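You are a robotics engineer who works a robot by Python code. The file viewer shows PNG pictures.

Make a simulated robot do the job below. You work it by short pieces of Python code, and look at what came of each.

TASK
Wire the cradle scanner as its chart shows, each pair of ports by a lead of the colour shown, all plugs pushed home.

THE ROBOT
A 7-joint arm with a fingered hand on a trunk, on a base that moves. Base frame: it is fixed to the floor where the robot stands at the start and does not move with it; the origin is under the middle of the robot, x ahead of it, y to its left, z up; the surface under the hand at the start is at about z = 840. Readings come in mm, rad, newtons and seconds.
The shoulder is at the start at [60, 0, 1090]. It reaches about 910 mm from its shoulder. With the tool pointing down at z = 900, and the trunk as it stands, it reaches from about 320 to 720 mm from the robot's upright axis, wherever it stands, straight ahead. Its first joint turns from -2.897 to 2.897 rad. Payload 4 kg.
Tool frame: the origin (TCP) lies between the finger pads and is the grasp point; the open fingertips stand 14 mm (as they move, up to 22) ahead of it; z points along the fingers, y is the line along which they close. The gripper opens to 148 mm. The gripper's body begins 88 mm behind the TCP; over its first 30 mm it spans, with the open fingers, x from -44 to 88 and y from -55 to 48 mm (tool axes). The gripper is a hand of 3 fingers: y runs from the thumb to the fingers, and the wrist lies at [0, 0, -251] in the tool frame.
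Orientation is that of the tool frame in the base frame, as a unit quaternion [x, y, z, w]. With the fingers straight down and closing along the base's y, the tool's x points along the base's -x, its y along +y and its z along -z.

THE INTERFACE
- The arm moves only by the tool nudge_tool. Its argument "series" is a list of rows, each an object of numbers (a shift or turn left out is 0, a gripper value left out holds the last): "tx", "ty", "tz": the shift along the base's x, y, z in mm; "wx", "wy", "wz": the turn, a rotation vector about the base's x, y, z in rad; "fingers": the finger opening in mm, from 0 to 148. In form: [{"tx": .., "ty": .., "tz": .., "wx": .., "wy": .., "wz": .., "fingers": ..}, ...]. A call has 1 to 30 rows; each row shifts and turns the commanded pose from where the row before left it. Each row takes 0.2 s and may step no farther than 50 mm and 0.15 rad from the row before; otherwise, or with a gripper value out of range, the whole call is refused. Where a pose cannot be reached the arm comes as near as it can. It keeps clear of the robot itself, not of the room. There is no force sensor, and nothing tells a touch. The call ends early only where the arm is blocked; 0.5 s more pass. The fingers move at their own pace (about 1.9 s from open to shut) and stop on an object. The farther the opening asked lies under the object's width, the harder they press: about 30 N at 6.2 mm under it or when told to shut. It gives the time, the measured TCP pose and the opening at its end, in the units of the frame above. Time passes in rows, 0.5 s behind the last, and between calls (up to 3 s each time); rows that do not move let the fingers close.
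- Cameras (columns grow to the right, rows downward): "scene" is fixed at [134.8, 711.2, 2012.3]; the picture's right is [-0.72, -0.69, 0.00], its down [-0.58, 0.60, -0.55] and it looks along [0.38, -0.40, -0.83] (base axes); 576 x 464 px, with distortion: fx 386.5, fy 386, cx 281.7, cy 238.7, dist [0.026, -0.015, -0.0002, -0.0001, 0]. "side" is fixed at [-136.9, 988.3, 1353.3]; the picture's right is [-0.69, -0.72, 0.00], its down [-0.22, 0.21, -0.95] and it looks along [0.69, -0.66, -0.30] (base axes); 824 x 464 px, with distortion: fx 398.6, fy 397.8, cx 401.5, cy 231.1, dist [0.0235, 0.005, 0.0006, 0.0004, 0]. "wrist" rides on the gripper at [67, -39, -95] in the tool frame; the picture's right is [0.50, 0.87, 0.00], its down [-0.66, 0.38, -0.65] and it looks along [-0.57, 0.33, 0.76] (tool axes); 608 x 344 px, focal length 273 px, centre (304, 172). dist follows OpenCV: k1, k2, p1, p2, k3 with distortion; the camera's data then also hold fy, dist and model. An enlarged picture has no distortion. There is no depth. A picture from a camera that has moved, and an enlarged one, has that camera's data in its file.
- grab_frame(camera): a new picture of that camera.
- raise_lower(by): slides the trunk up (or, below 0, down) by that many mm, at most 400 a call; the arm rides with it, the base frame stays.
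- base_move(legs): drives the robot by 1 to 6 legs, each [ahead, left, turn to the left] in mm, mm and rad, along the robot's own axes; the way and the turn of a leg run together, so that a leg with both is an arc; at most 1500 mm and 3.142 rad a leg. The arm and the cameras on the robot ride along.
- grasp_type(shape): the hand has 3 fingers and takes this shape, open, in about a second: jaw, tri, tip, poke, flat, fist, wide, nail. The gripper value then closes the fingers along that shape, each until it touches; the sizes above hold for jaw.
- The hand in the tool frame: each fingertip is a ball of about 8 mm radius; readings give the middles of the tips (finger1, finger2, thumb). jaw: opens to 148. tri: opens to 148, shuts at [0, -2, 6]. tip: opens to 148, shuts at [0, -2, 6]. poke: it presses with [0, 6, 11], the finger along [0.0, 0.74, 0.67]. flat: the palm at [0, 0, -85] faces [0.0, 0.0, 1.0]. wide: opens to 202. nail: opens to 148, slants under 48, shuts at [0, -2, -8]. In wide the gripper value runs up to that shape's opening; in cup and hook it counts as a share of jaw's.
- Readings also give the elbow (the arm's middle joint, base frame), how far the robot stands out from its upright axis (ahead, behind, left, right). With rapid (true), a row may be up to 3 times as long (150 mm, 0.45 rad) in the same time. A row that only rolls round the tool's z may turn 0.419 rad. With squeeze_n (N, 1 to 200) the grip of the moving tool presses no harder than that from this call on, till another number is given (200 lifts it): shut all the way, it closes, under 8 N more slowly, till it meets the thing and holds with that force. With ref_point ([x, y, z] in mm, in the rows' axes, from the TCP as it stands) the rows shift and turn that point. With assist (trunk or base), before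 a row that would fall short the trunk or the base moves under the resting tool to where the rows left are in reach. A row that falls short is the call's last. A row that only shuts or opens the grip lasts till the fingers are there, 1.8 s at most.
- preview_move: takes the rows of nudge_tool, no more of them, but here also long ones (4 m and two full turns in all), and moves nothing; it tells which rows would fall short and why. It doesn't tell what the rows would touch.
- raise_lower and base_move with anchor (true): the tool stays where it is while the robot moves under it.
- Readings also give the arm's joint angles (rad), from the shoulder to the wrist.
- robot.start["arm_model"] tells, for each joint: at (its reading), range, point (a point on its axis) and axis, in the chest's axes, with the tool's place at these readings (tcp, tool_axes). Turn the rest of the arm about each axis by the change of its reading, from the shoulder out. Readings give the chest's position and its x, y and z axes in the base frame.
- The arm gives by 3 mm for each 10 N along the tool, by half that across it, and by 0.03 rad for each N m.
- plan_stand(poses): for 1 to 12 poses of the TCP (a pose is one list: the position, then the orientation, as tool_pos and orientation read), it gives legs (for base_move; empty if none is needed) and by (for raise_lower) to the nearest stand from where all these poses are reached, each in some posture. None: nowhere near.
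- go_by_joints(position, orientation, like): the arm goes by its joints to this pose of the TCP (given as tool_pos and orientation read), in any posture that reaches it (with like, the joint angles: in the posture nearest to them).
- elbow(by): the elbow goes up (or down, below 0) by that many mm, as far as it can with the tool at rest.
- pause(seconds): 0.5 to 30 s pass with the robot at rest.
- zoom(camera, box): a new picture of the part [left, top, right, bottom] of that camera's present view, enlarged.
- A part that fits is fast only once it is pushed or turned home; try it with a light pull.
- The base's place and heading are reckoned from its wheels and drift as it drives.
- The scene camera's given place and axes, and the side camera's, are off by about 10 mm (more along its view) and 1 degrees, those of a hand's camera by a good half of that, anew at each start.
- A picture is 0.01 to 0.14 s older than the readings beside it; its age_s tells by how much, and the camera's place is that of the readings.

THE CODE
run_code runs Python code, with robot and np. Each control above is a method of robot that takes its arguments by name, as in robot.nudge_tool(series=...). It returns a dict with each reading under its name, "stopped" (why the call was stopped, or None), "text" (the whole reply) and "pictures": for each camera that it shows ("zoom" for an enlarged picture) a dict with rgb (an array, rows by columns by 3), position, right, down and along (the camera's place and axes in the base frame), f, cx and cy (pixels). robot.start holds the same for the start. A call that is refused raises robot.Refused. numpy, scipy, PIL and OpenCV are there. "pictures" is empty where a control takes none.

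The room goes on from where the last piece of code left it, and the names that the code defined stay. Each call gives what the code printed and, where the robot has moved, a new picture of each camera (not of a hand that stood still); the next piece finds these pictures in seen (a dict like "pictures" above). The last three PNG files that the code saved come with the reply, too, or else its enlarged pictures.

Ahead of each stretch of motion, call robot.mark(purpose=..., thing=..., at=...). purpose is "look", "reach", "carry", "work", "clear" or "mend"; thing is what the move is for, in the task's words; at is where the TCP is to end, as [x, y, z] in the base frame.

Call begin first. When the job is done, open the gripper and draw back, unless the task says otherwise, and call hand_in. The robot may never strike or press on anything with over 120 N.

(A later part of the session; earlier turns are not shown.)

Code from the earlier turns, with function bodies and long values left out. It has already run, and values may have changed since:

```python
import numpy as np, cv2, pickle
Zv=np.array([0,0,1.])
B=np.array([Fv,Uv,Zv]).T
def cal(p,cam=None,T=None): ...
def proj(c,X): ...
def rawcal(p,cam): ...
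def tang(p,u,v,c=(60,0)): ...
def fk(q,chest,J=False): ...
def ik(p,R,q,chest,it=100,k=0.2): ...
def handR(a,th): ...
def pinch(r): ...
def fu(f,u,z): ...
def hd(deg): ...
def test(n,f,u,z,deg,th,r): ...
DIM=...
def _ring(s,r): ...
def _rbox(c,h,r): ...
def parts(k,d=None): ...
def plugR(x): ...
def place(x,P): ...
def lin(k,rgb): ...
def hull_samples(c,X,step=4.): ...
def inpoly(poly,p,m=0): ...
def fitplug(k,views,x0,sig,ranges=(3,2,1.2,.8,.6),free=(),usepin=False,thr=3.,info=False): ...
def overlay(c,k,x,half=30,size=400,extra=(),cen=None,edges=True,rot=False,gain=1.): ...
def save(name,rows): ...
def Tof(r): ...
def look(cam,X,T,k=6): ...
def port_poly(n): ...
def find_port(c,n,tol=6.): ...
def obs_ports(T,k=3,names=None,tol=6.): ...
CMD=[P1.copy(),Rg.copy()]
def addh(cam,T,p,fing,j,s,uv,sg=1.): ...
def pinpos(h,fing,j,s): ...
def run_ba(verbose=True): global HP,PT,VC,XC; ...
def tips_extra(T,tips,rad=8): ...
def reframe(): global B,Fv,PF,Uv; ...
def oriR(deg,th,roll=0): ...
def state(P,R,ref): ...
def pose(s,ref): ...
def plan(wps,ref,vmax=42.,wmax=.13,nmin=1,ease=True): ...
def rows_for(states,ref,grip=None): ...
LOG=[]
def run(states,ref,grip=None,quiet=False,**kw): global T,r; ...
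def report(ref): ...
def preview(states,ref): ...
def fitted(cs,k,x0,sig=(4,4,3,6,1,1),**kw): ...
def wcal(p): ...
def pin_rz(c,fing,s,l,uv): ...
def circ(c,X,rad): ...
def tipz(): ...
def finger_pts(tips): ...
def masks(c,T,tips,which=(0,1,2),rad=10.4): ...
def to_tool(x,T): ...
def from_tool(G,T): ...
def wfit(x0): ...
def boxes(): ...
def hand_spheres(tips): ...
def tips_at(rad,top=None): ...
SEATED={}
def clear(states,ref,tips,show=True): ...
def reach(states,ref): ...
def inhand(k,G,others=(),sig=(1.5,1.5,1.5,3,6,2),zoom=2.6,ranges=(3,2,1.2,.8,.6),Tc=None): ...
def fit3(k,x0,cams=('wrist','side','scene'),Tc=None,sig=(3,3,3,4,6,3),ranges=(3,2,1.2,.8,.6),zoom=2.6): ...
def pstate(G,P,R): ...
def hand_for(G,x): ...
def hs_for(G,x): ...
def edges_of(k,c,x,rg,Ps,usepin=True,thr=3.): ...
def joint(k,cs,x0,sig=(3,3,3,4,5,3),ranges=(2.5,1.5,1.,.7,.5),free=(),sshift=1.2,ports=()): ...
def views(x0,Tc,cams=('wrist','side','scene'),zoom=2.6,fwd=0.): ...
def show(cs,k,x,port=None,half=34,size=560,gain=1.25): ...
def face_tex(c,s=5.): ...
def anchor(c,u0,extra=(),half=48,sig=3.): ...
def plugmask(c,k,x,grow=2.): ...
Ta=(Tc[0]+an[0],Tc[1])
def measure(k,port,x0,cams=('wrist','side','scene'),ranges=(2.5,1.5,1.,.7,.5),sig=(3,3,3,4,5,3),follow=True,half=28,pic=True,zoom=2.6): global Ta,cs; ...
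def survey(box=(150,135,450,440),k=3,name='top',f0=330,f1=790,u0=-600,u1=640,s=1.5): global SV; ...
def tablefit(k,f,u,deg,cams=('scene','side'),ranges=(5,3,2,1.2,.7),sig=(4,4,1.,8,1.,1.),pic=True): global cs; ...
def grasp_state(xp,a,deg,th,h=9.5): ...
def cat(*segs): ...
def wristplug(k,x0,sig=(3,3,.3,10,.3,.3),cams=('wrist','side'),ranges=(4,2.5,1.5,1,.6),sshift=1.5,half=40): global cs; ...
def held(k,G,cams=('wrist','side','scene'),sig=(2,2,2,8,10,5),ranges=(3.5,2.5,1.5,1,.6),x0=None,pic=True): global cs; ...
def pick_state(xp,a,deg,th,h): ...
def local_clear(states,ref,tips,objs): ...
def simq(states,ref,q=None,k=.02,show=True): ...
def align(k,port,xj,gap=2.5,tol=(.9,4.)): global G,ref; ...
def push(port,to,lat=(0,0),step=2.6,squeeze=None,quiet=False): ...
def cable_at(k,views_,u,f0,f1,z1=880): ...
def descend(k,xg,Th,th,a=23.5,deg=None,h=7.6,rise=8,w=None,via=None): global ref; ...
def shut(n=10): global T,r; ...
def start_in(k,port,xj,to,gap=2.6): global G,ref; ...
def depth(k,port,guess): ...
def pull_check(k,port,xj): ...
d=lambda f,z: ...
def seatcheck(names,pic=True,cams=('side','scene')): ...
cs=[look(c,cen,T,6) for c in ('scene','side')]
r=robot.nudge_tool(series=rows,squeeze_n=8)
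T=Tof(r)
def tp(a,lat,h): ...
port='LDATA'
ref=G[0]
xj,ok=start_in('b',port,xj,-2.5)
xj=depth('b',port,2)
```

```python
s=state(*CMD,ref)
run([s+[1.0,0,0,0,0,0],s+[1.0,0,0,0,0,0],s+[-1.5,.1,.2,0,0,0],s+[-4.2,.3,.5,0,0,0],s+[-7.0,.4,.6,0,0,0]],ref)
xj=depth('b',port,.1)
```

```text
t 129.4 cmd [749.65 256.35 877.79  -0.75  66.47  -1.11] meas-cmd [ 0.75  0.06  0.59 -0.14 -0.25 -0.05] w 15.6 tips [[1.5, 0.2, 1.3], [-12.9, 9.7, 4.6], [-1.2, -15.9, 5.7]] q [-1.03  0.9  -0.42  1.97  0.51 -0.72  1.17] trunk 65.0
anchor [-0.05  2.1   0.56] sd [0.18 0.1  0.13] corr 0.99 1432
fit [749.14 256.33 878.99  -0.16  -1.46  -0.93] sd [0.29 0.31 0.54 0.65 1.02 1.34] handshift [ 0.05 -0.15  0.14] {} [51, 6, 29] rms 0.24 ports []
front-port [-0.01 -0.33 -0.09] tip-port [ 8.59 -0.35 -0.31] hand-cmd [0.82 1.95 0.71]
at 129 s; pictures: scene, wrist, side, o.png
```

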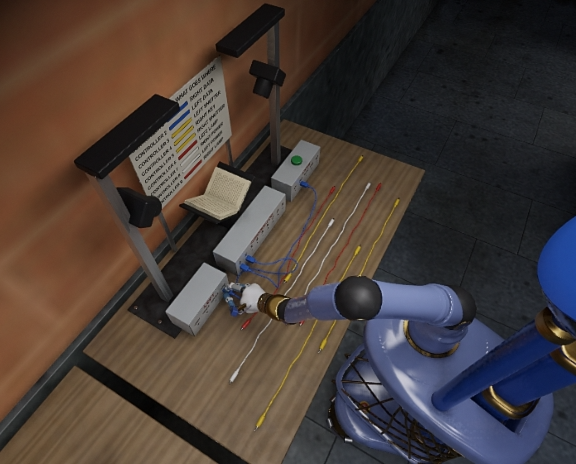

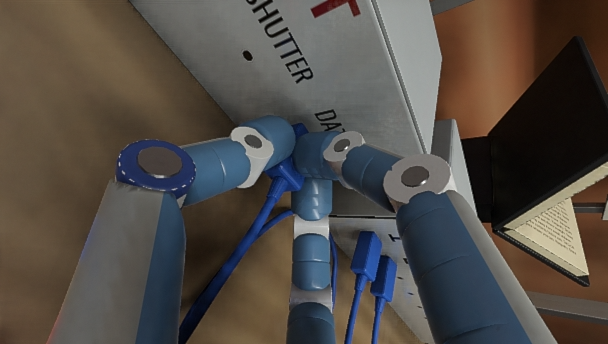

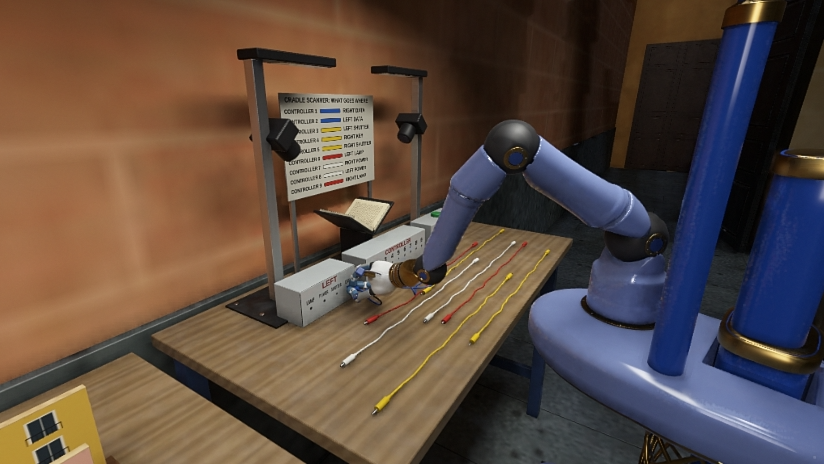

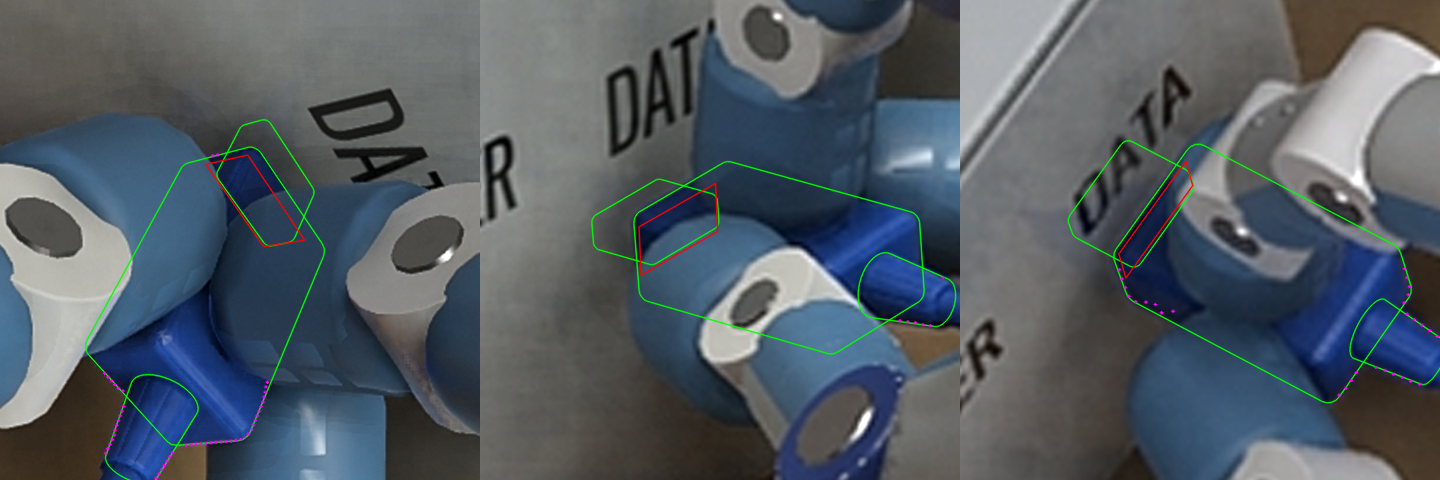

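```python
SEATED['LDATA']='b'
survey(box=(190,200,350,380),k=4,f0=440,f1=790,u0=-60,u1=560,s=2.4)
xr=tablefit('r',633,333,80)
```

```text
fit [632.45 328.22 845.65  81.35  -0.02  -0.53] sd [0.17 0.24 0.2  0.5  0.52 1.  ] handshift [0. 0. 0.] {} [75, 102] rms 0.30 ports []
at 129 s; pictures: top.png, o.png
```

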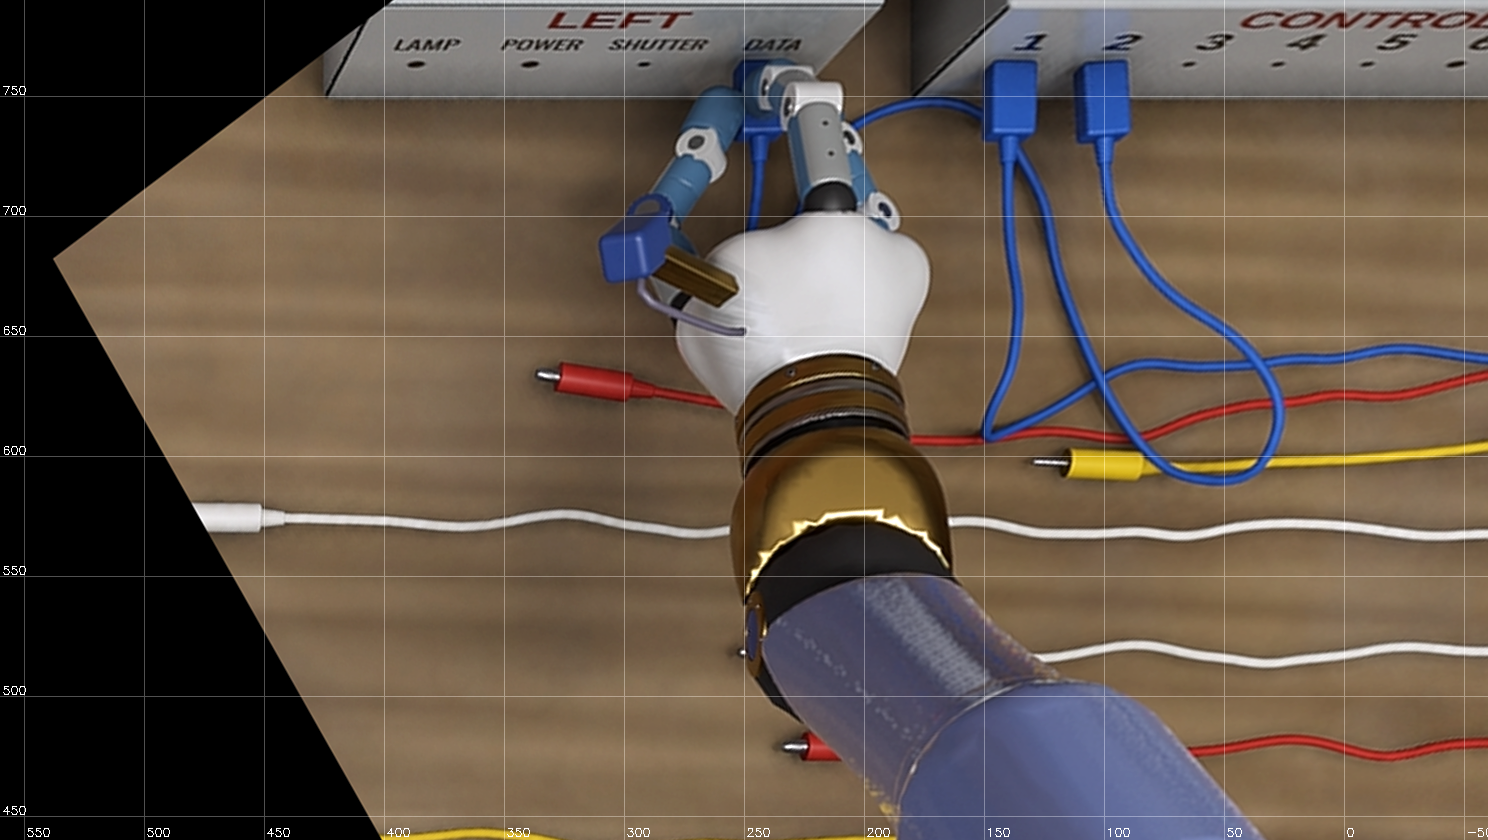

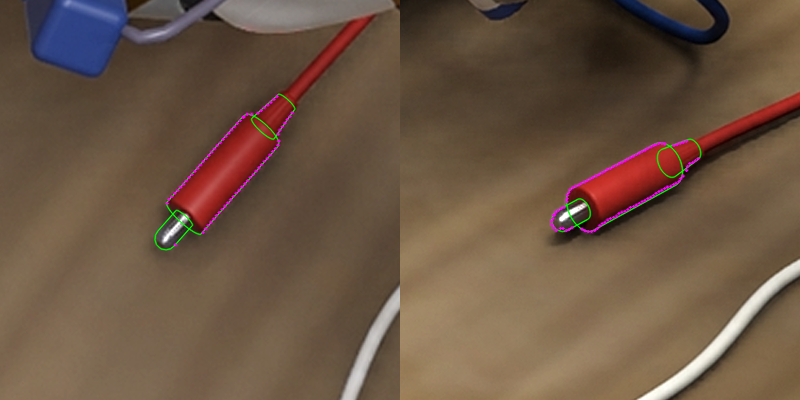

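```python
lib18='''
def release_states(w,back=16,up=16,pull=0.):
    """let go, then leave backwards and upwards; gives states and the number of rows that keep the opening w"""
    global ref
    ref=pinch(8+w/2); s=state(*CMD,ref)
    return s,[s-[pull,0,0,0,0,0],s-[pull,0,0,0,0,0]]
def go(first,wps,vmax=40,wmax=.125,nmin=1):
    keep=[CMD[0].copy(),CMD[1].copy()]
    if first: CMD[:]=list(pose(first[-1],ref))
    st=plan(wps,ref,vmax=vmax,wmax=wmax,nmin=nmin); CMD[:]=keep
    return list(first)+st
def cloud(k,box,cams=('side','scene'),step=1.5,zoom=4):
    f0,f1,u0,u1,z0,z1=box; cen=fu((f0+f1)/2,(u0+u1)/2,(z0+z1)/2)
    g=np.stack(np.meshgrid(np.arange(f0,f1,step),np.arange(u0,u1,step),np.arange(z0,z1,step),indexing='ij'),-1).reshape(-1,3); X=g@B.T; m=np.ones(len(g),bool); out=[]
    for cam in cams:
        c=look(cam,cen,T,zoom if cam!='wrist' else 1.01); out.append(c); uv=np.round(proj(c,X)-.5).astype(int); H,W=c['rgb'].shape[:2]
        ok=(uv[:,0]>=0)&(uv[:,0]<W)&(uv[:,1]>=0)&(uv[:,1]<H); mk=isplug(k,c['rgb'].astype(float))
        m&=ok&mk[np.clip(uv[:,1],0,H-1),np.clip(uv[:,0],0,W-1)]
    return g[m],out
'''
open('lib18.py','w').write(lib18); exec(lib18)
s,first=release_states(27,pull=.8)
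gs=grasp_state(xr,23.5,xr[3],60,7.6)
st=go(first,[s+[-12,0,12,0,0,0],s+[-40,12,34,12,-2,0],[640,296,915,55,61,0],gs+[0,-2,36,0,0,0]])
print(len(st)); clear(st,ref,tips_at(21.5)); q=simq(st[::4]+[st[-1]],ref,k=0)
```

```text
17
clearance {'box0': (1.5, 'tip0', 1), 'LDATA': (0.9, 'tip2', 0)}
[[-0.75 66.47 -1.03  0.9  -0.42  1.98  0.5  -0.74  1.18  0.  ]
 [ 9.03 64.77 -0.99  0.72 -0.4   2.16  0.22 -0.77  1.23  0.  ]
 [36.54 62.14 -0.71  0.65 -0.31  2.21 -0.59 -0.9   1.4   0.  ]
 [64.1  60.57 -0.52  0.73 -0.29  2.   -1.28 -1.06  1.59  0.  ]
 [81.35 60.   -0.47  0.88 -0.29  1.76 -1.58 -1.22  1.64  0.  ]
 [81.35 60.   -0.47  0.88 -0.29  1.76 -1.58 -1.22  1.64  0.  ]]
at 129 s; pictures: none, as the robot has not moved
```

```python
s,first=release_states(24,pull=.9)
st=go(first,[s+[-10,0,10,0,0,0],s+[-40,12,34,12,-2,0],[640,296,915,55,61,0],gs+[0,-2,36,0,0,0]])
robot.mark(purpose='clear',thing='blue plug in LEFT DATA',at=list(pose(st[5],ref)[0]))
n1=6
run(st[:n1],ref,grip=lambda i,n:(None if i==0 else 24),quiet=True) if False else None
robot.mark(purpose='reach',thing='red plug (left end)',at=list(pose(gs,ref)[0]))
run(st,ref,grip=lambda i,n:(24 if i<8 else 21))
x,Th=wristplug('r',xr,sig=(1,1,.2,3,.3,.01),cams=('wrist','side','scene'),half=50)
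seatcheck(['LDATA','C1','C2'])
pts,cc=cloud('b',(590,720,180,300,841,895))
for f0 in range(590,720,10):
    m=pts[(pts[:,0]>=f0)&(pts[:,0]<f0+10)]
    if len(m):
        lab=np.round(m[:,1:]/8).astype(int); print(f0,sorted({(int(a*8),int(b*8-840)) for a,b in lab}))
```

```text
t 134.0 cmd [628.92 302.99 883.4   81.35  60.     0.  ] meas-cmd [-0.83  0.7   0.74 -0.02  0.16 -0.08] w 21.7 tips [[15.6, 8.4, 5.4], [-16.8, 8.8, 6.6], [0.0, -18.1, 6.1]] q [-0.48  0.88 -0.3   1.76 -1.56 -1.23  1.64] trunk 65.0
fit [632.46 328.1  845.56  81.43   0.    -0.53] sd [0.14 0.22 0.13 0.46 0.27 0.01] handshift [-0.31  0.09 -0.16] {} [1, 100, 59] rms 0.32 ports []
hand-cmd [-0.73  0.42  0.21] tips in plug frame [[-11.7, 0.5, 62.4], [-24.6, -15.8, 37.5], [-24.4, 15.9, 38.9]]
LDATA front-port [-0.1  -0.37  0.01] angles [-0.12  0.53 -1.1 ] [84, 80]
C1 front-port [-0.32  0.15 -0.02] angles [-2.39 -2.13 -0.14] [8, 67]
C2 front-port [-0.56 -0.18  0.06] angles [ 2.04 -1.79 -0.3 ] [0, 74]
660 [(248, 24)]
670 [(240, 0), (240, 8)]
680 [(256, 48), (264, 48)]
690 [(256, 32), (256, 40), (256, 48), (264, 48)]
700 [(256, 32), (256, 40), (264, 48), (264, 56)]
710 [(224, 24), (248, 32), (248, 40), (256, 32), (256, 40), (256, 48), (256, 56), (264, 40), (264, 48), (264, 56), (272, 48), (272, 56)]
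at 134 s; pictures: scene, wrist, side, o.png, seat.png
```

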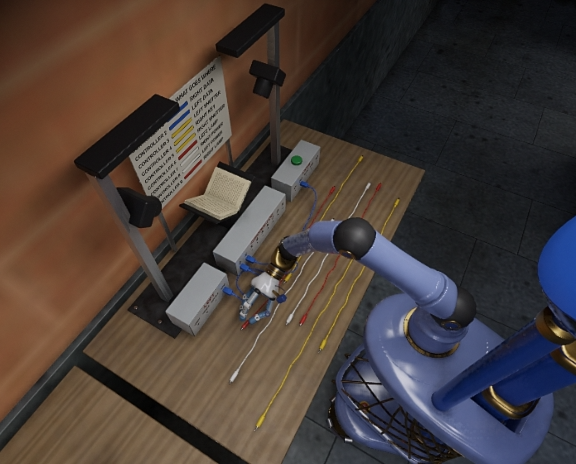

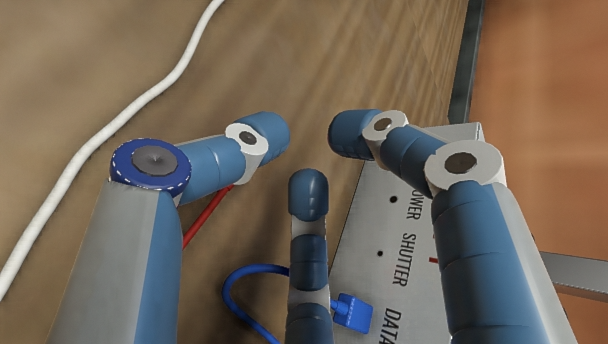

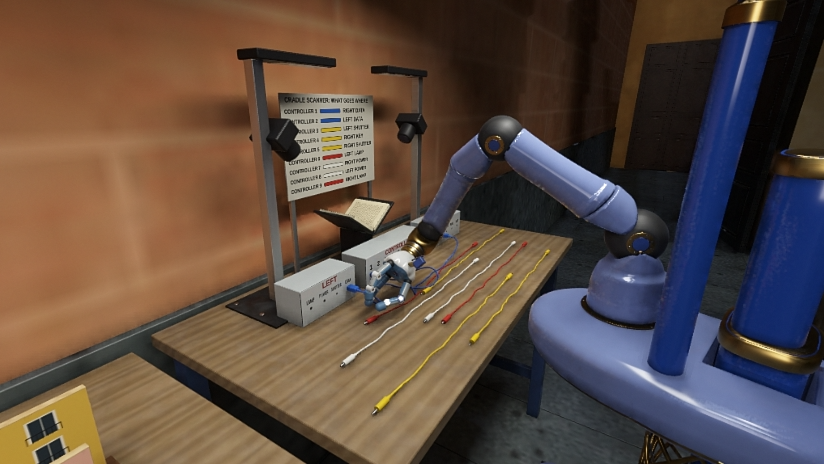

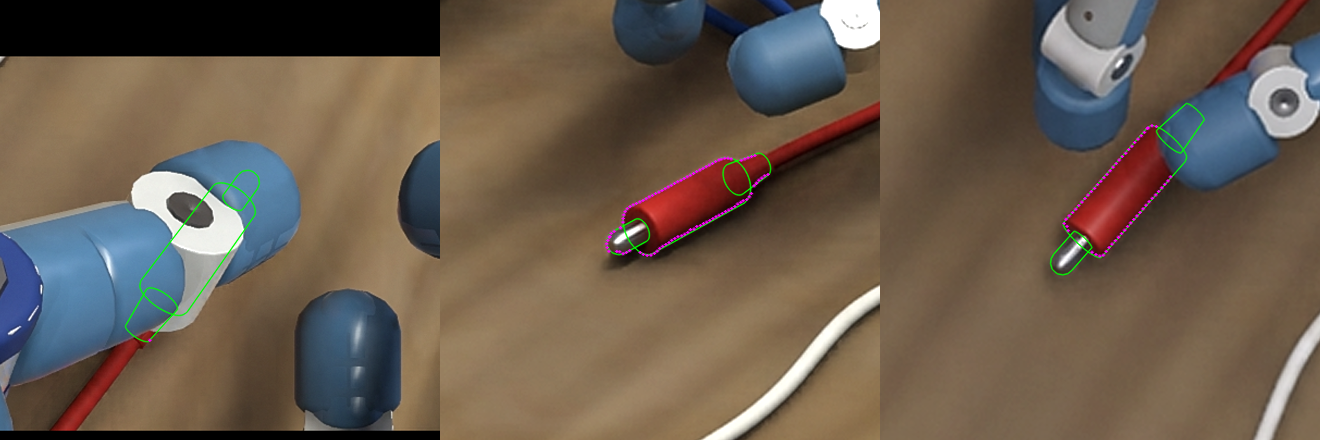

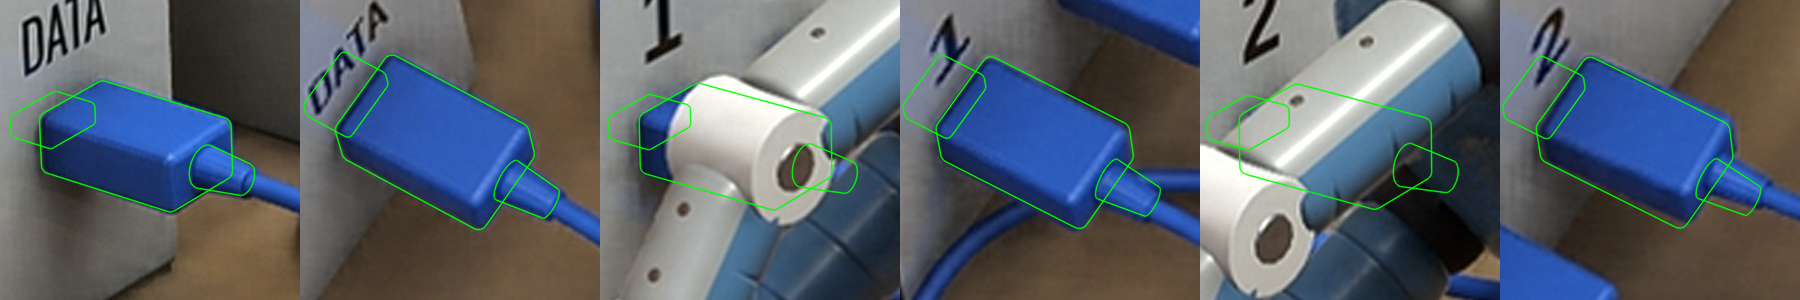

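```python
xr=x.copy(); xr[4:]=0
x,Th=descend('r',xr,Th,60,rise=9,h=7.8)
```

```text
clearance {'table': (-1.3, 'dist1', 6)}
t 135.6 cmd [629.55 304.53 847.43  81.43  60.     0.  ] meas-cmd [-0.78 -0.44  0.76  0.36  0.02 -0.1 ] w 21.9 tips [[15.6, 8.4, 5.4], [-15.7, 10.5, 5.5], [-0.1, -18.2, 4.4]] q [-0.46  0.98 -0.28  1.72 -1.54 -1.22  1.58] trunk 65.0
fit [632.56 327.86 845.56  81.49   0.05  -0.  ] sd [0.9  0.9  0.2  0.39 0.42 0.01] handshift [-0.38  0.98  0.28] {} [122] rms 0.27 ports []
hand-cmd [-0.78  0.76  0.66] tips in plug frame [[-9.9, 1.0, 26.2], [-22.8, -16.6, 3.6], [-24.3, 16.1, 3.4]]
at 136 s; pictures: scene, wrist, side, o.png
```

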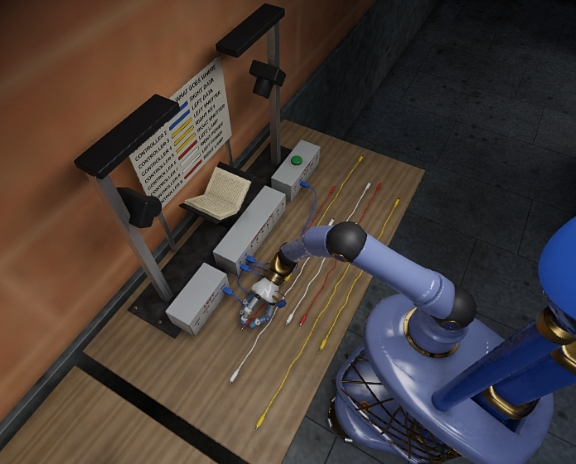

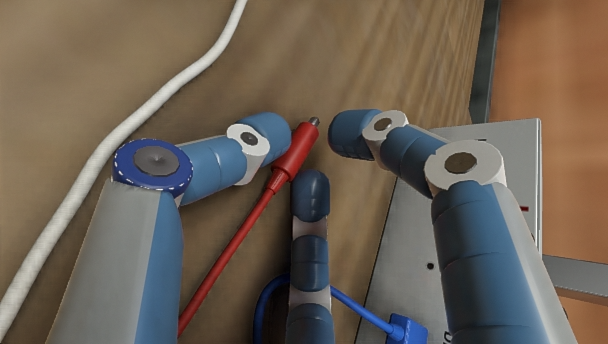

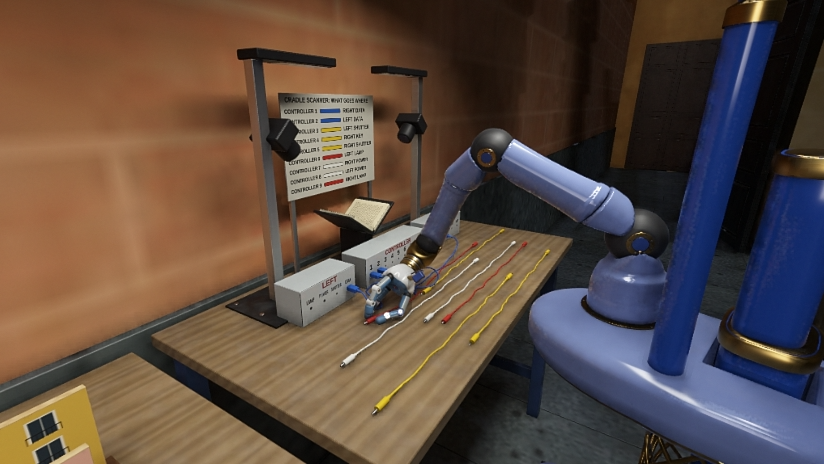

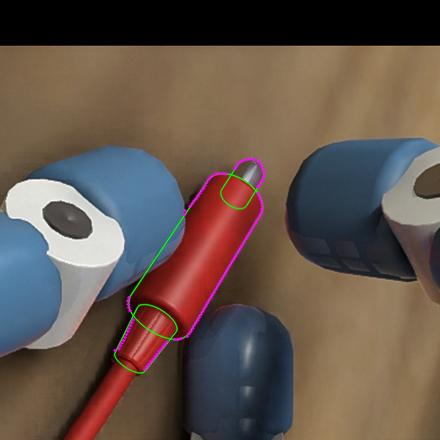

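```python
lib19='''
def shut2(n=10,dz=-1.):
    global r,T
    CMD[0]=CMD[0]+Zv*dz
    r=robot.nudge_tool(series=[dict(tz=dz,fingers=0),dict(),dict(),dict()],squeeze_n=n); T=Tof(r); print('shut: w',r['width'],r['fingertips'])
'''
open('lib19.py','w').write(lib19); exec(lib19)
shut2(9,-1.)
x,G=held('r',None,x0=x,sig=(2,2,2,8,10,.01))
```

```text
shut: w 6.1 [[3.8, 2.3, 7.6], [-12.3, 8.3, 6.4], [0.3, -14.6, 5.8]]
fit [633.31 327.74 845.45  81.55   0.14  -0.  ] sd [0.18 0.28 0.24 0.52 0.62 0.01] handshift [-0.08 -0.24  0.17] {} [72, 45, 35] rms 0.33 ports []
change [ 0.75 -0.12 -0.11  0.07  0.08 -0.  ] tips in plug frame [[-15.1, 1.0, 12.8], [-21.6, -12.3, 3.9], [-22.5, 13.8, 3.8]]
at 137 s; pictures: scene, wrist, side, o.png
```

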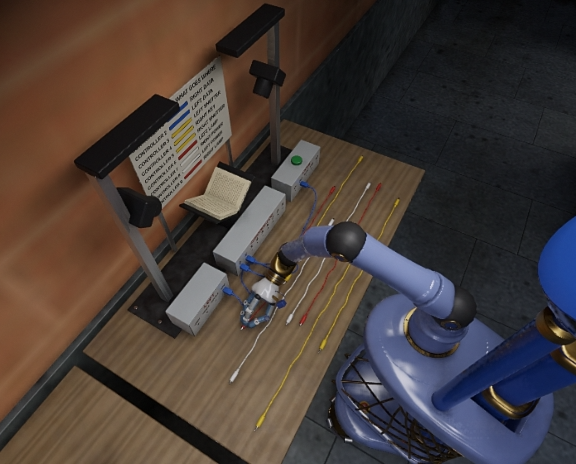

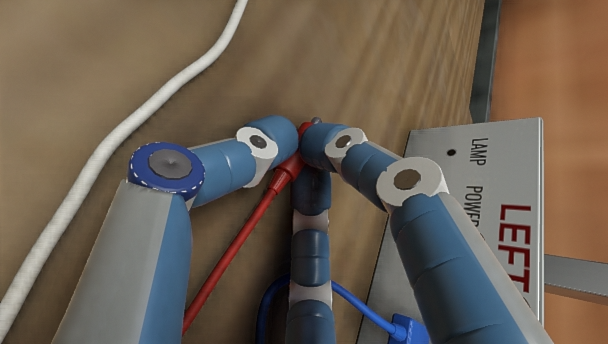

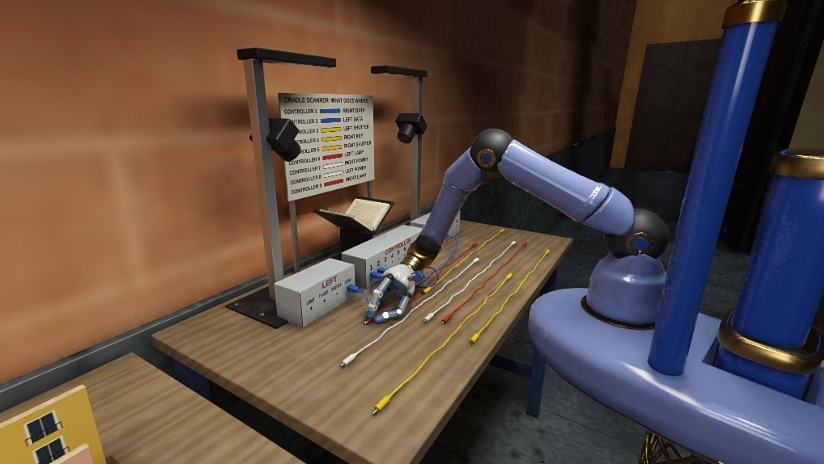

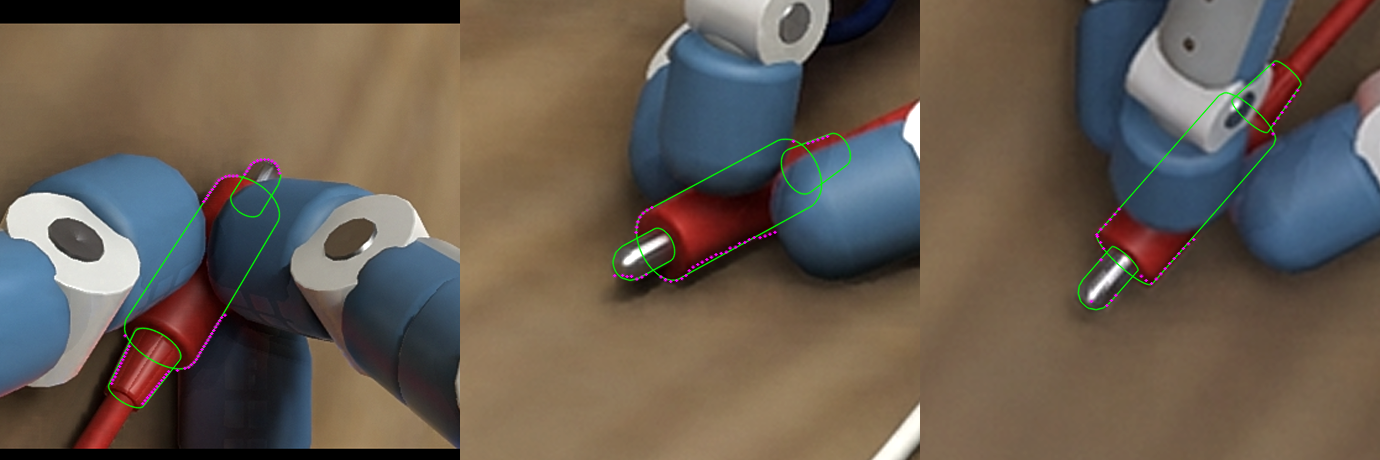

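```python
ref=G[0]; s=state(*CMD,ref); port='LLAMP'
hs=hs_for(G,np.r_[PF[port]-[DIM['r']['Lp']+11,0,0],0,0,0]); print(s,hs)
robot.mark(purpose='carry',thing='red plug to LEFT LAMP',at=list(pose(hs,ref)[0]))
st=plan([s+[0,0,5,0,0,0],s+[1,5,15,-1,0,0]],ref,vmax=8,nmin=3)
run(st,ref,squeeze_n=8)
x,G=held('r',G,sig=(2,2,2,8,12,.01))
```

```text
[634.15 327.49 844.72  81.43  60.     0.  ] [728.6  394.69 879.08   0.29  59.94  -0.01]
t 138.8 cmd [635.15 332.49 859.72  80.43  60.     0.  ] meas-cmd [ 0.05  1.14 -1.01  0.28  0.08 -0.13] w 0.1 tips [[3.2, 4.1, 7.6], [-8.8, 4.3, 8.9], [-0.5, -7.7, 8.0]] q [-0.49  0.94 -0.3   1.75 -1.52 -1.22  1.6 ] trunk 65.0
fit [633.69 333.22 858.76  87.69  -4.85  -0.12] sd [ 0.69  1.85  1.9   4.49 11.05  0.01] handshift [ 0.  0. -0.] {} [0, 0, 5] rms 0.37 ports []
change [-1.44  0.15 -0.47  7.27 -5.   -0.  ] tips in plug frame [[-16.2, -0.4, 12.2], [-20.1, -6.1, 2.3], [-18.6, 8.4, 3.9]]
at 140 s; pictures: scene, wrist, side, o.png
```

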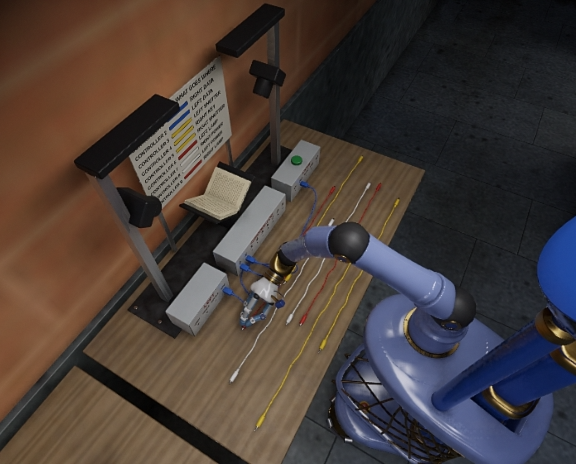

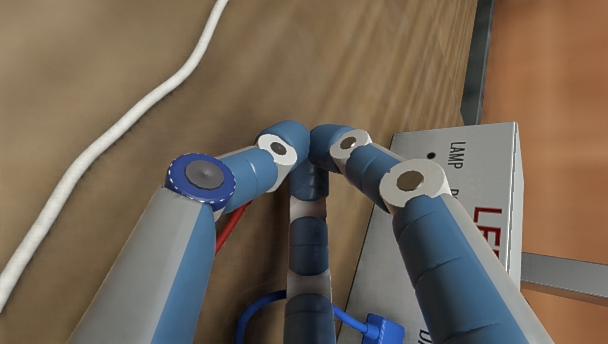

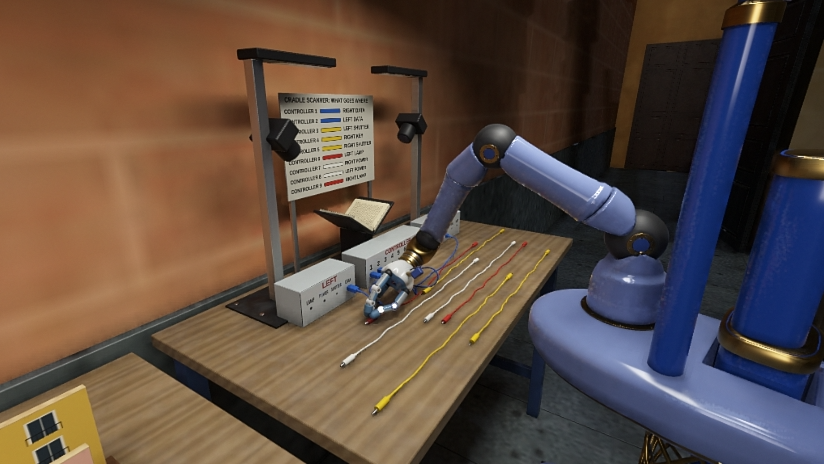

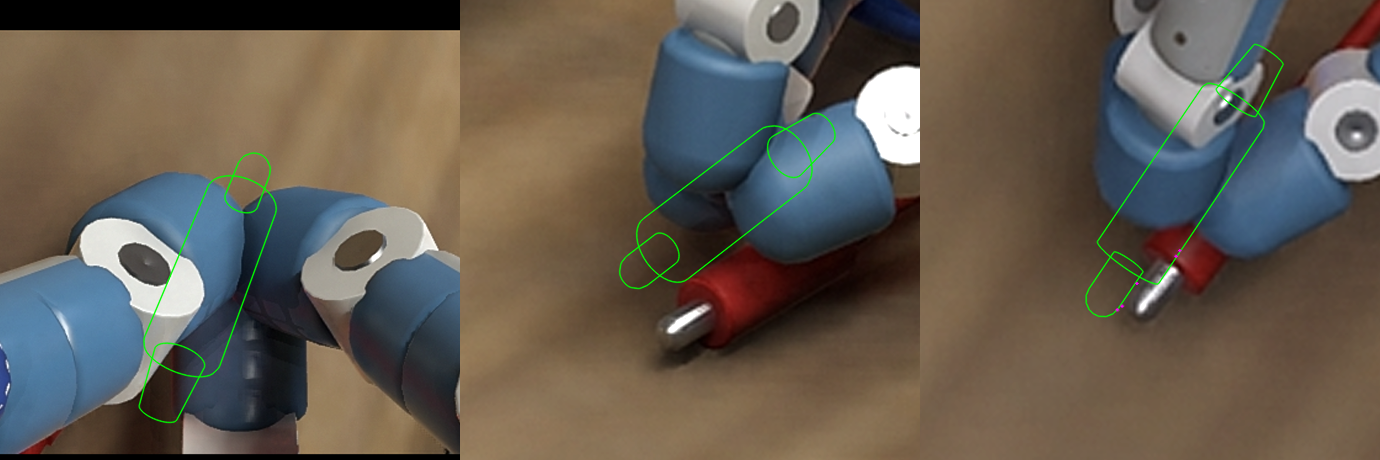

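```python
for i,(p,R_,d,w_) in enumerate(LOG):
    t=np.array(d['fingertips']); print(i,'%.1f'%d['clock'],d['width'],np.round(np.hypot(t[:,0],t[:,1]),1),t[:,2])
print([k for k in r.keys()])
xr=tablefit('r',632,330,82)
```

```text
0 7.5 32.8 [24.2 24.2 25.3] [6.4 6.3 6.2]
1 8.8 29.6 [23.4 23.9 22.7] [5.1 5.5 6.2]
2 9.3 29.6 [23.4 23.9 22.7] [5.1 5.5 6.2]
3 9.8 29.6 [23.4 23.9 22.7] [5.1 5.5 6.2]
4 10.4 29.6 [23.4 23.9 22.7] [5.1 5.5 6.2]
5 10.9 29.6 [23.4 22.9 22.7] [5.1 6.7 6.2]
6 13.7 14.4 [ 1.4 15.5 15.4] [2.2 4.3 5.7]
7 18.0 14.6 [ 2.9 16.5 15.4] [1.7 4.4 5.7]
8 19.4 14.6 [ 1.8 16.5 15.4] [2.  4.4 5.7]
9 20.7 14.5 [ 1.4 16.5 15.4] [2.  4.4 5.7]
10 21.6 15.1 [ 1.4 16.5 15.5] [2.  4.4 4.2]
11 22.5 14.7 [ 1.4 16.5 15.8] [2.  4.4 4.3]
12 23.4 15.5 [ 1.4 16.5 15.5] [2.  4.4 4. ]
13 24.5 15.0 [ 1.4 16.5 16.1] [2.  4.4 5.6]
14 29.9 30.8 [23.3 23.2 22.8] [5.6 5.9 5.4]
15 31.8 30.8 [23.3 22.  22.8] [5.6 4.7 5.4]
16 35.8 13.2 [ 3.5 15.9 16.1] [1.7 4.7 5.6]
17 39.0 0.1 [5.  8.6 5.6] [6.7 6.1 6.4]
18 43.0 21.5 [19.2 19.4 19.6] [6.1 5.9 6. ]
19 49.9 30.9 [22.6 23.6 23.8] [5.8 6.7 5.4]
20 51.3 30.9 [22.6 23.6 23.8] [5.8 6.7 5.4]
21 52.7 31.0 [22.6 23.6 23.8] [5.8 6.7 5.4]
22 54.4 27.8 [21.9 22.2 21.4] [5.6 6.1 5. ]
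23 57.2 14.0 [ 1.8 17.9 16.1] [3.1 5.5 4.7]
24 59.5 14.1 [ 0.3 17.2 16.1] [1.6 4.5 4.7]
25 60.7 13.8 [ 0.3 17.1 16.1] [1.6 5.1 4.7]
26 61.3 13.8 [ 0.3 17.1 16.1] [1.6 5.1 4.7]
27 62.7 13.7 [ 1.5 17.1 16.1] [2.7 5.1 4.7]
28 63.8 15.3 [ 1.5 17.1 16.1] [2.3 5.1 4.7]
29 64.9 16.7 [ 1.5 15.8 16.1] [2.3 4.6 4.7]
30 66.6 14.6 [ 0.4 15.8 16.1] [2.7 5.1 4.7]
31 71.4 32.3 [22.5 23.3 23. ] [6.  5.4 6.1]
32 73.6 31.3 [22.5 23.6 23. ] [6.  6.3 6.1]
33 75.1 29.4 [21.9 22.7 21.2] [5.8 5.9 5.2]
34 78.3 10.3 [ 0.3 16.7 16.8] [4.1 6.8 6.4]
35 81.3 9.5 [ 1.4 16.7 16.8] [4.4 6.8 6.4]
36 82.4 9.5 [ 1.4 16.7 16.8] [4.4 6.8 6.4]
37 83.5 9.8 [ 1.6 16.7 16.8] [3.2 6.8 6.4]
38 85.2 10.8 [ 2.  14.6 15.9] [2.8 5.2 5.3]
39 86.0 8.3 [10.4  7.9 11.7] [-2.9  3.8  4.1]
40 87.8 19.8 [17.7 17.7 17.9] [6.1 5.9 6.4]
41 90.1 11.4 [12.5 15.1 14.5] [6.2 6.2 6.3]
42 91.1 11.8 [12.5 14.9 14.5] [6.2 6.2 6.3]
43 92.2 11.4 [12.5 14.6 14.5] [6.2 5.6 6.3]
44 93.6 20.3 [17.6 17.7 18.1] [6.4 5.  6.1]
45 95.4 24.5 [19.6 20.9 19.8] [6.  6.1 5.8]
46 97.0 13.8 [ 2.1 18.5 16.8] [4.9 5.8 5.4]
47 97.9 10.8 [ 2.1 17.7 16.9] [4.9 6.4 5.9]
48 103.0 28.1 [23.  22.8 23.1] [6.7 6.  6.4]
49 105.5 28.1 [23.  23.5 23.1] [6.7 6.4 6.4]
50 107.0 28.6 [23.  22.3 23.1] [6.7 5.  6.4]
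51 108.7 29.0 [21.8 21.5 21.8] [6.1 5.5 5.9]
52 111.1 30.5 [23.  24.4 23.1] [6.2 6.3 5.3]
53 112.4 26.5 [21.8 22.4 21.8] [5.9 6.8 6.1]
54 113.4 26.5 [21.8 21.1 21.5] [5.9 6.8 5.5]
55 116.0 15.1 [ 2.1 15.3 17.2] [3.1 4.9 4.5]
56 120.5 15.2 [ 3.2 16.4 15.9] [3.5 5.1 5.2]
57 122.1 15.2 [ 3.2 17.5 17.8] [3.5 5.8 4.9]
58 123.9 14.9 [ 3.2 17.  17.8] [3.5 6.5 4.9]
59 125.4 15.1 [ 0.9 16.1 16. ] [1.7 5.9 5.1]
60 126.4 15.6 [ 0.8 15.6 16. ] [1.9 4.  5.1]
61 127.5 15.6 [ 0.8 16.  14.9] [1.9 4.6 4.4]
62 129.4 15.6 [ 1.5 16.1 15.9] [1.3 4.6 5.7]
63 134.0 21.7 [17.7 19.  18.1] [5.4 6.6 6.1]
64 135.6 21.9 [17.7 18.9 18.2] [5.4 5.5 4.4]
65 138.8 0.1 [5.2 9.8 7.7] [7.6 8.9 8. ]
['stopped', 'text', 'clock', 'tool_pos', 'orientation', 'width', 'shape', 'fingertips', 'joint angles', 'elbow', "joints allow a turn about the tool's z of", 'trunk travel left (down, up)', 'robot x, y, heading', 'stands out', 'chest position', 'chest axes', 'pictures']
fit [630.99 327.23 845.5   84.92  -0.27   0.2 ] sd [0.23 0.3  0.27 1.34 0.93 1.  ] handshift [0. 0. 0.] {} [20, 48] rms 0.33 ports []
at 142 s; pictures: o.png
```

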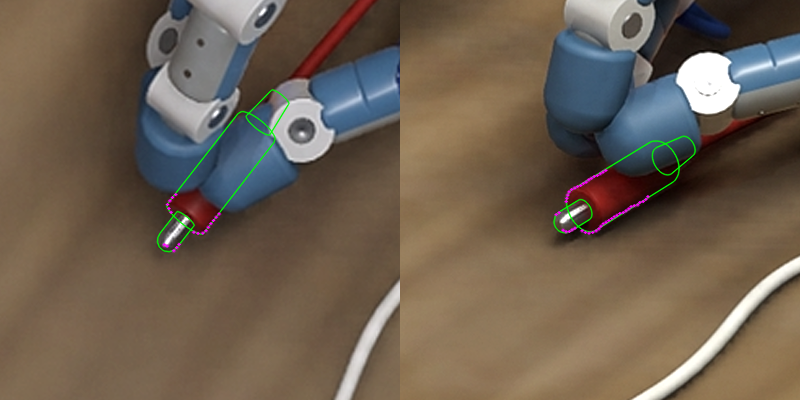

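```python
xr[2]=845.6; xr[4:]=0; xr[3]=83.5
ref=pinch(18.5); s=state(*CMD,ref); gs=grasp_state(xr,24,xr[3],60,7.6)+[.5,-.4,0,0,0,0]; print(s,gs)
robot.mark(purpose='mend',thing='red plug (left end), slipped from the tips',at=list(pose(gs,ref)[0]))
up_=gs.copy(); up_[2]=s[2]
st=[(s+up_)/2,up_]+[gs+[0,0,z,0,0,0] for z in (10,5,2,0)]
run(st,ref,grip=21)
x,Th=wristplug('r',xr,sig=(1,1,.2,3,.5,.01),cams=('wrist','side','scene'),sshift=2,ranges=(3,2,1.2,.6),half=30)
```

```text
[630.15 309.61 861.43  80.43  60.     0.  ] [628.78 302.99 847.4   83.5   60.     0.  ]
t 143.9 cmd [628.78 302.99 847.4   83.5   60.     0.  ] meas-cmd [-0.19 -0.18  0.69 -0.34  0.08 -0.3 ] w 22.9 tips [[15.1, 9.6, 6.3], [-17.0, 11.6, 5.5], [-0.1, -18.0, 5.1]] q [-0.47  0.98 -0.3   1.7  -1.56 -1.25  1.59] trunk 65.0
fit [631.02 327.48 845.54  84.05   0.2    0.  ] sd [0.13 0.24 0.15 0.32 0.35 0.01] handshift [-0.35  0.47  0.74] {} [122, 66, 54] rms 0.31 ports []
hand-cmd [-0.48  0.38  1.09] tips in plug frame [[-10.4, -0.7, 26.4], [-24.8, -18.4, 3.7], [-24.7, 15.7, 3.5]]
at 144 s; pictures: scene, wrist, side, o.png
```

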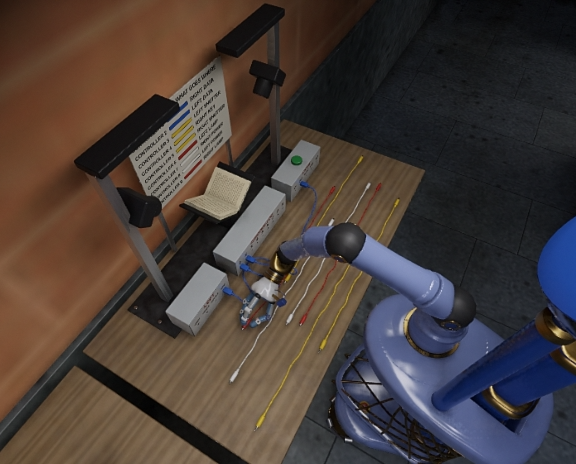

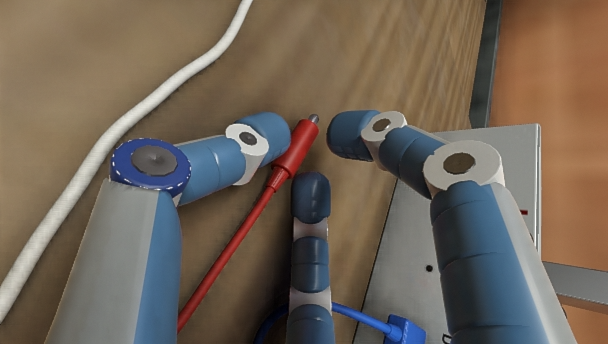

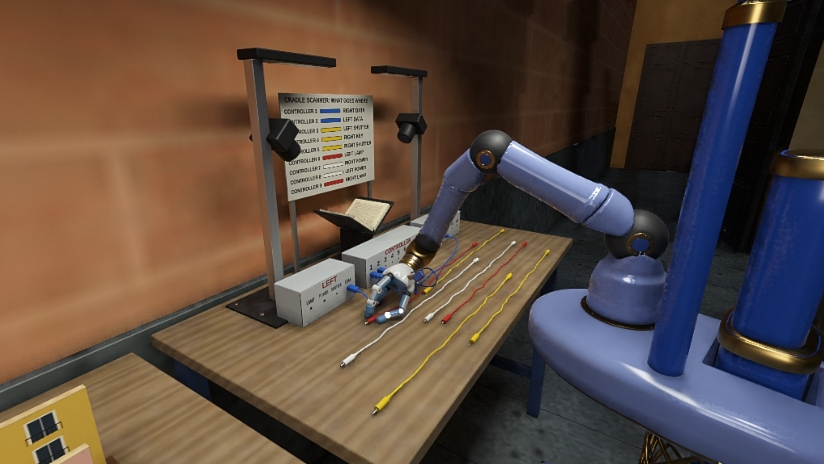

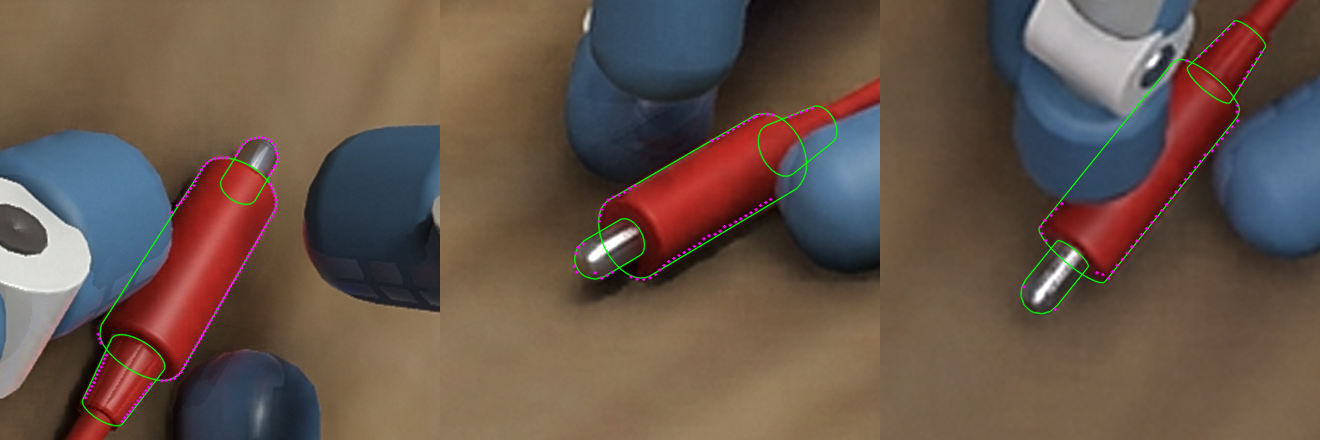

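```python
def close_to(w,n,dz=-1.5,rows=3):
    global r,T
    CMD[0]=CMD[0]+Zv*dz
    r=robot.nudge_tool(series=[dict(tz=dz,fingers=w)]+[dict()]*rows,squeeze_n=n); T=Tof(r); t=np.array(r['fingertips'])
    print('close: w',r['width'],r['fingertips'],'radii',np.hypot(t[:,0],t[:,1]).round(1),'t',r['clock'])
close_to(10.5,4,-2.)
x,G=held('r',None,x0=x,sig=(2,2,2,8,10,.01))
```

```text
close: w 15.2 [[8.7, 4.9, 3.6], [-11.6, 7.8, 3.9], [0.5, -13.8, 5.0]] radii [10.  14.  13.8] t 145.2
fit [632.19 327.37 845.38  84.17  -0.2    0.  ] sd [0.17 0.28 0.23 0.49 0.55 0.01] handshift [-0.86  0.18  0.27] {} [80, 54, 42] rms 0.31 ports []
change [ 1.17 -0.11 -0.15  0.12 -0.4   0.  ] tips in plug frame [[-16.9, 1.2, 18.1], [-24.9, -11.5, 4.0], [-23.7, 13.3, 3.1]]
at 145 s; pictures: scene, wrist, side, o.png
```

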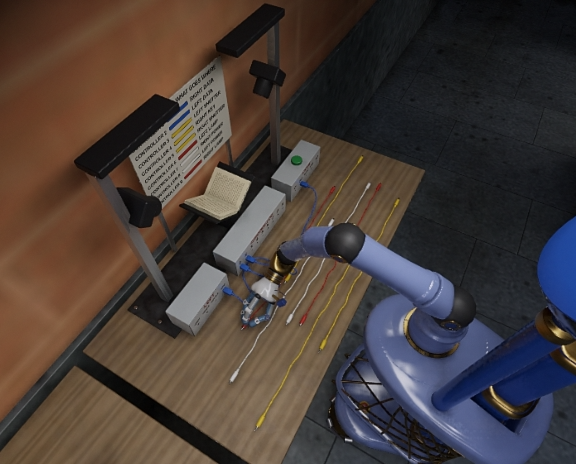

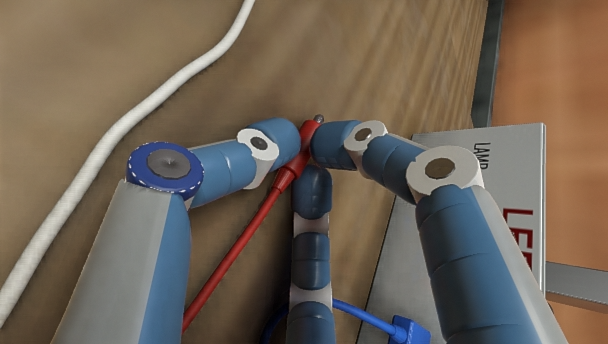

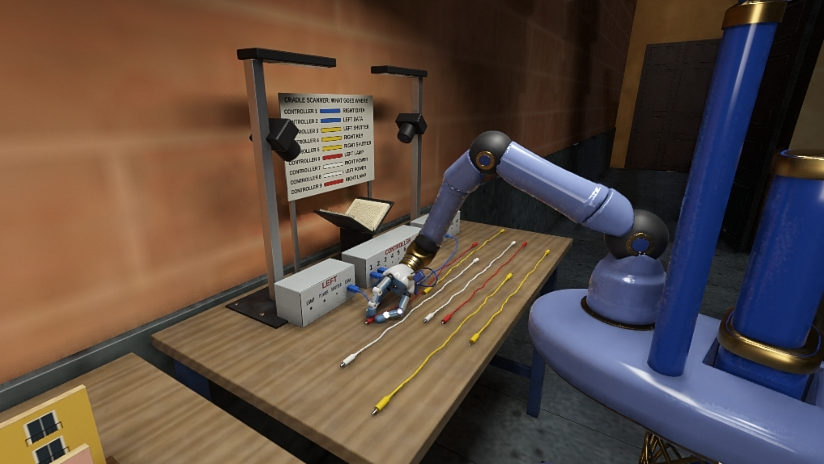

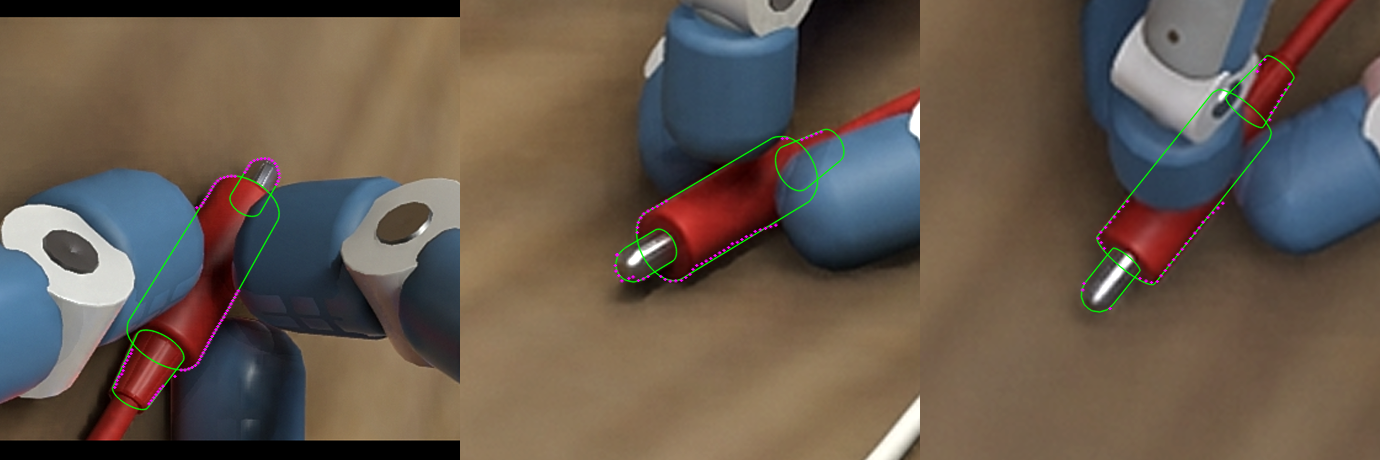

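```python
c_old=cs[0]
x2,G=held('r',None,x0=x,sig=(2,2,2,8,10,.01),cams=('wrist',),pic=False)
save('o',[[overlay(c_old,'r',x,half=30,size=500,edges=False),overlay(cs[0],'r',x,half=30,size=500,edges=False)]])
```

```text
fit [633.24 327.36 844.88  84.5    0.08   0.  ] sd [0.47 0.51 0.56 0.77 0.88 0.01] handshift [-0.  0.  0.] {} [81] rms 0.25 ports []
change [ 1.05 -0.01 -0.5   0.33  0.28  0.  ] tips in plug frame [[-17.0, 1.4, 18.4], [-25.1, -11.1, 4.4], [-23.8, 13.6, 3.4]]
at 145 s; pictures: o.png
```

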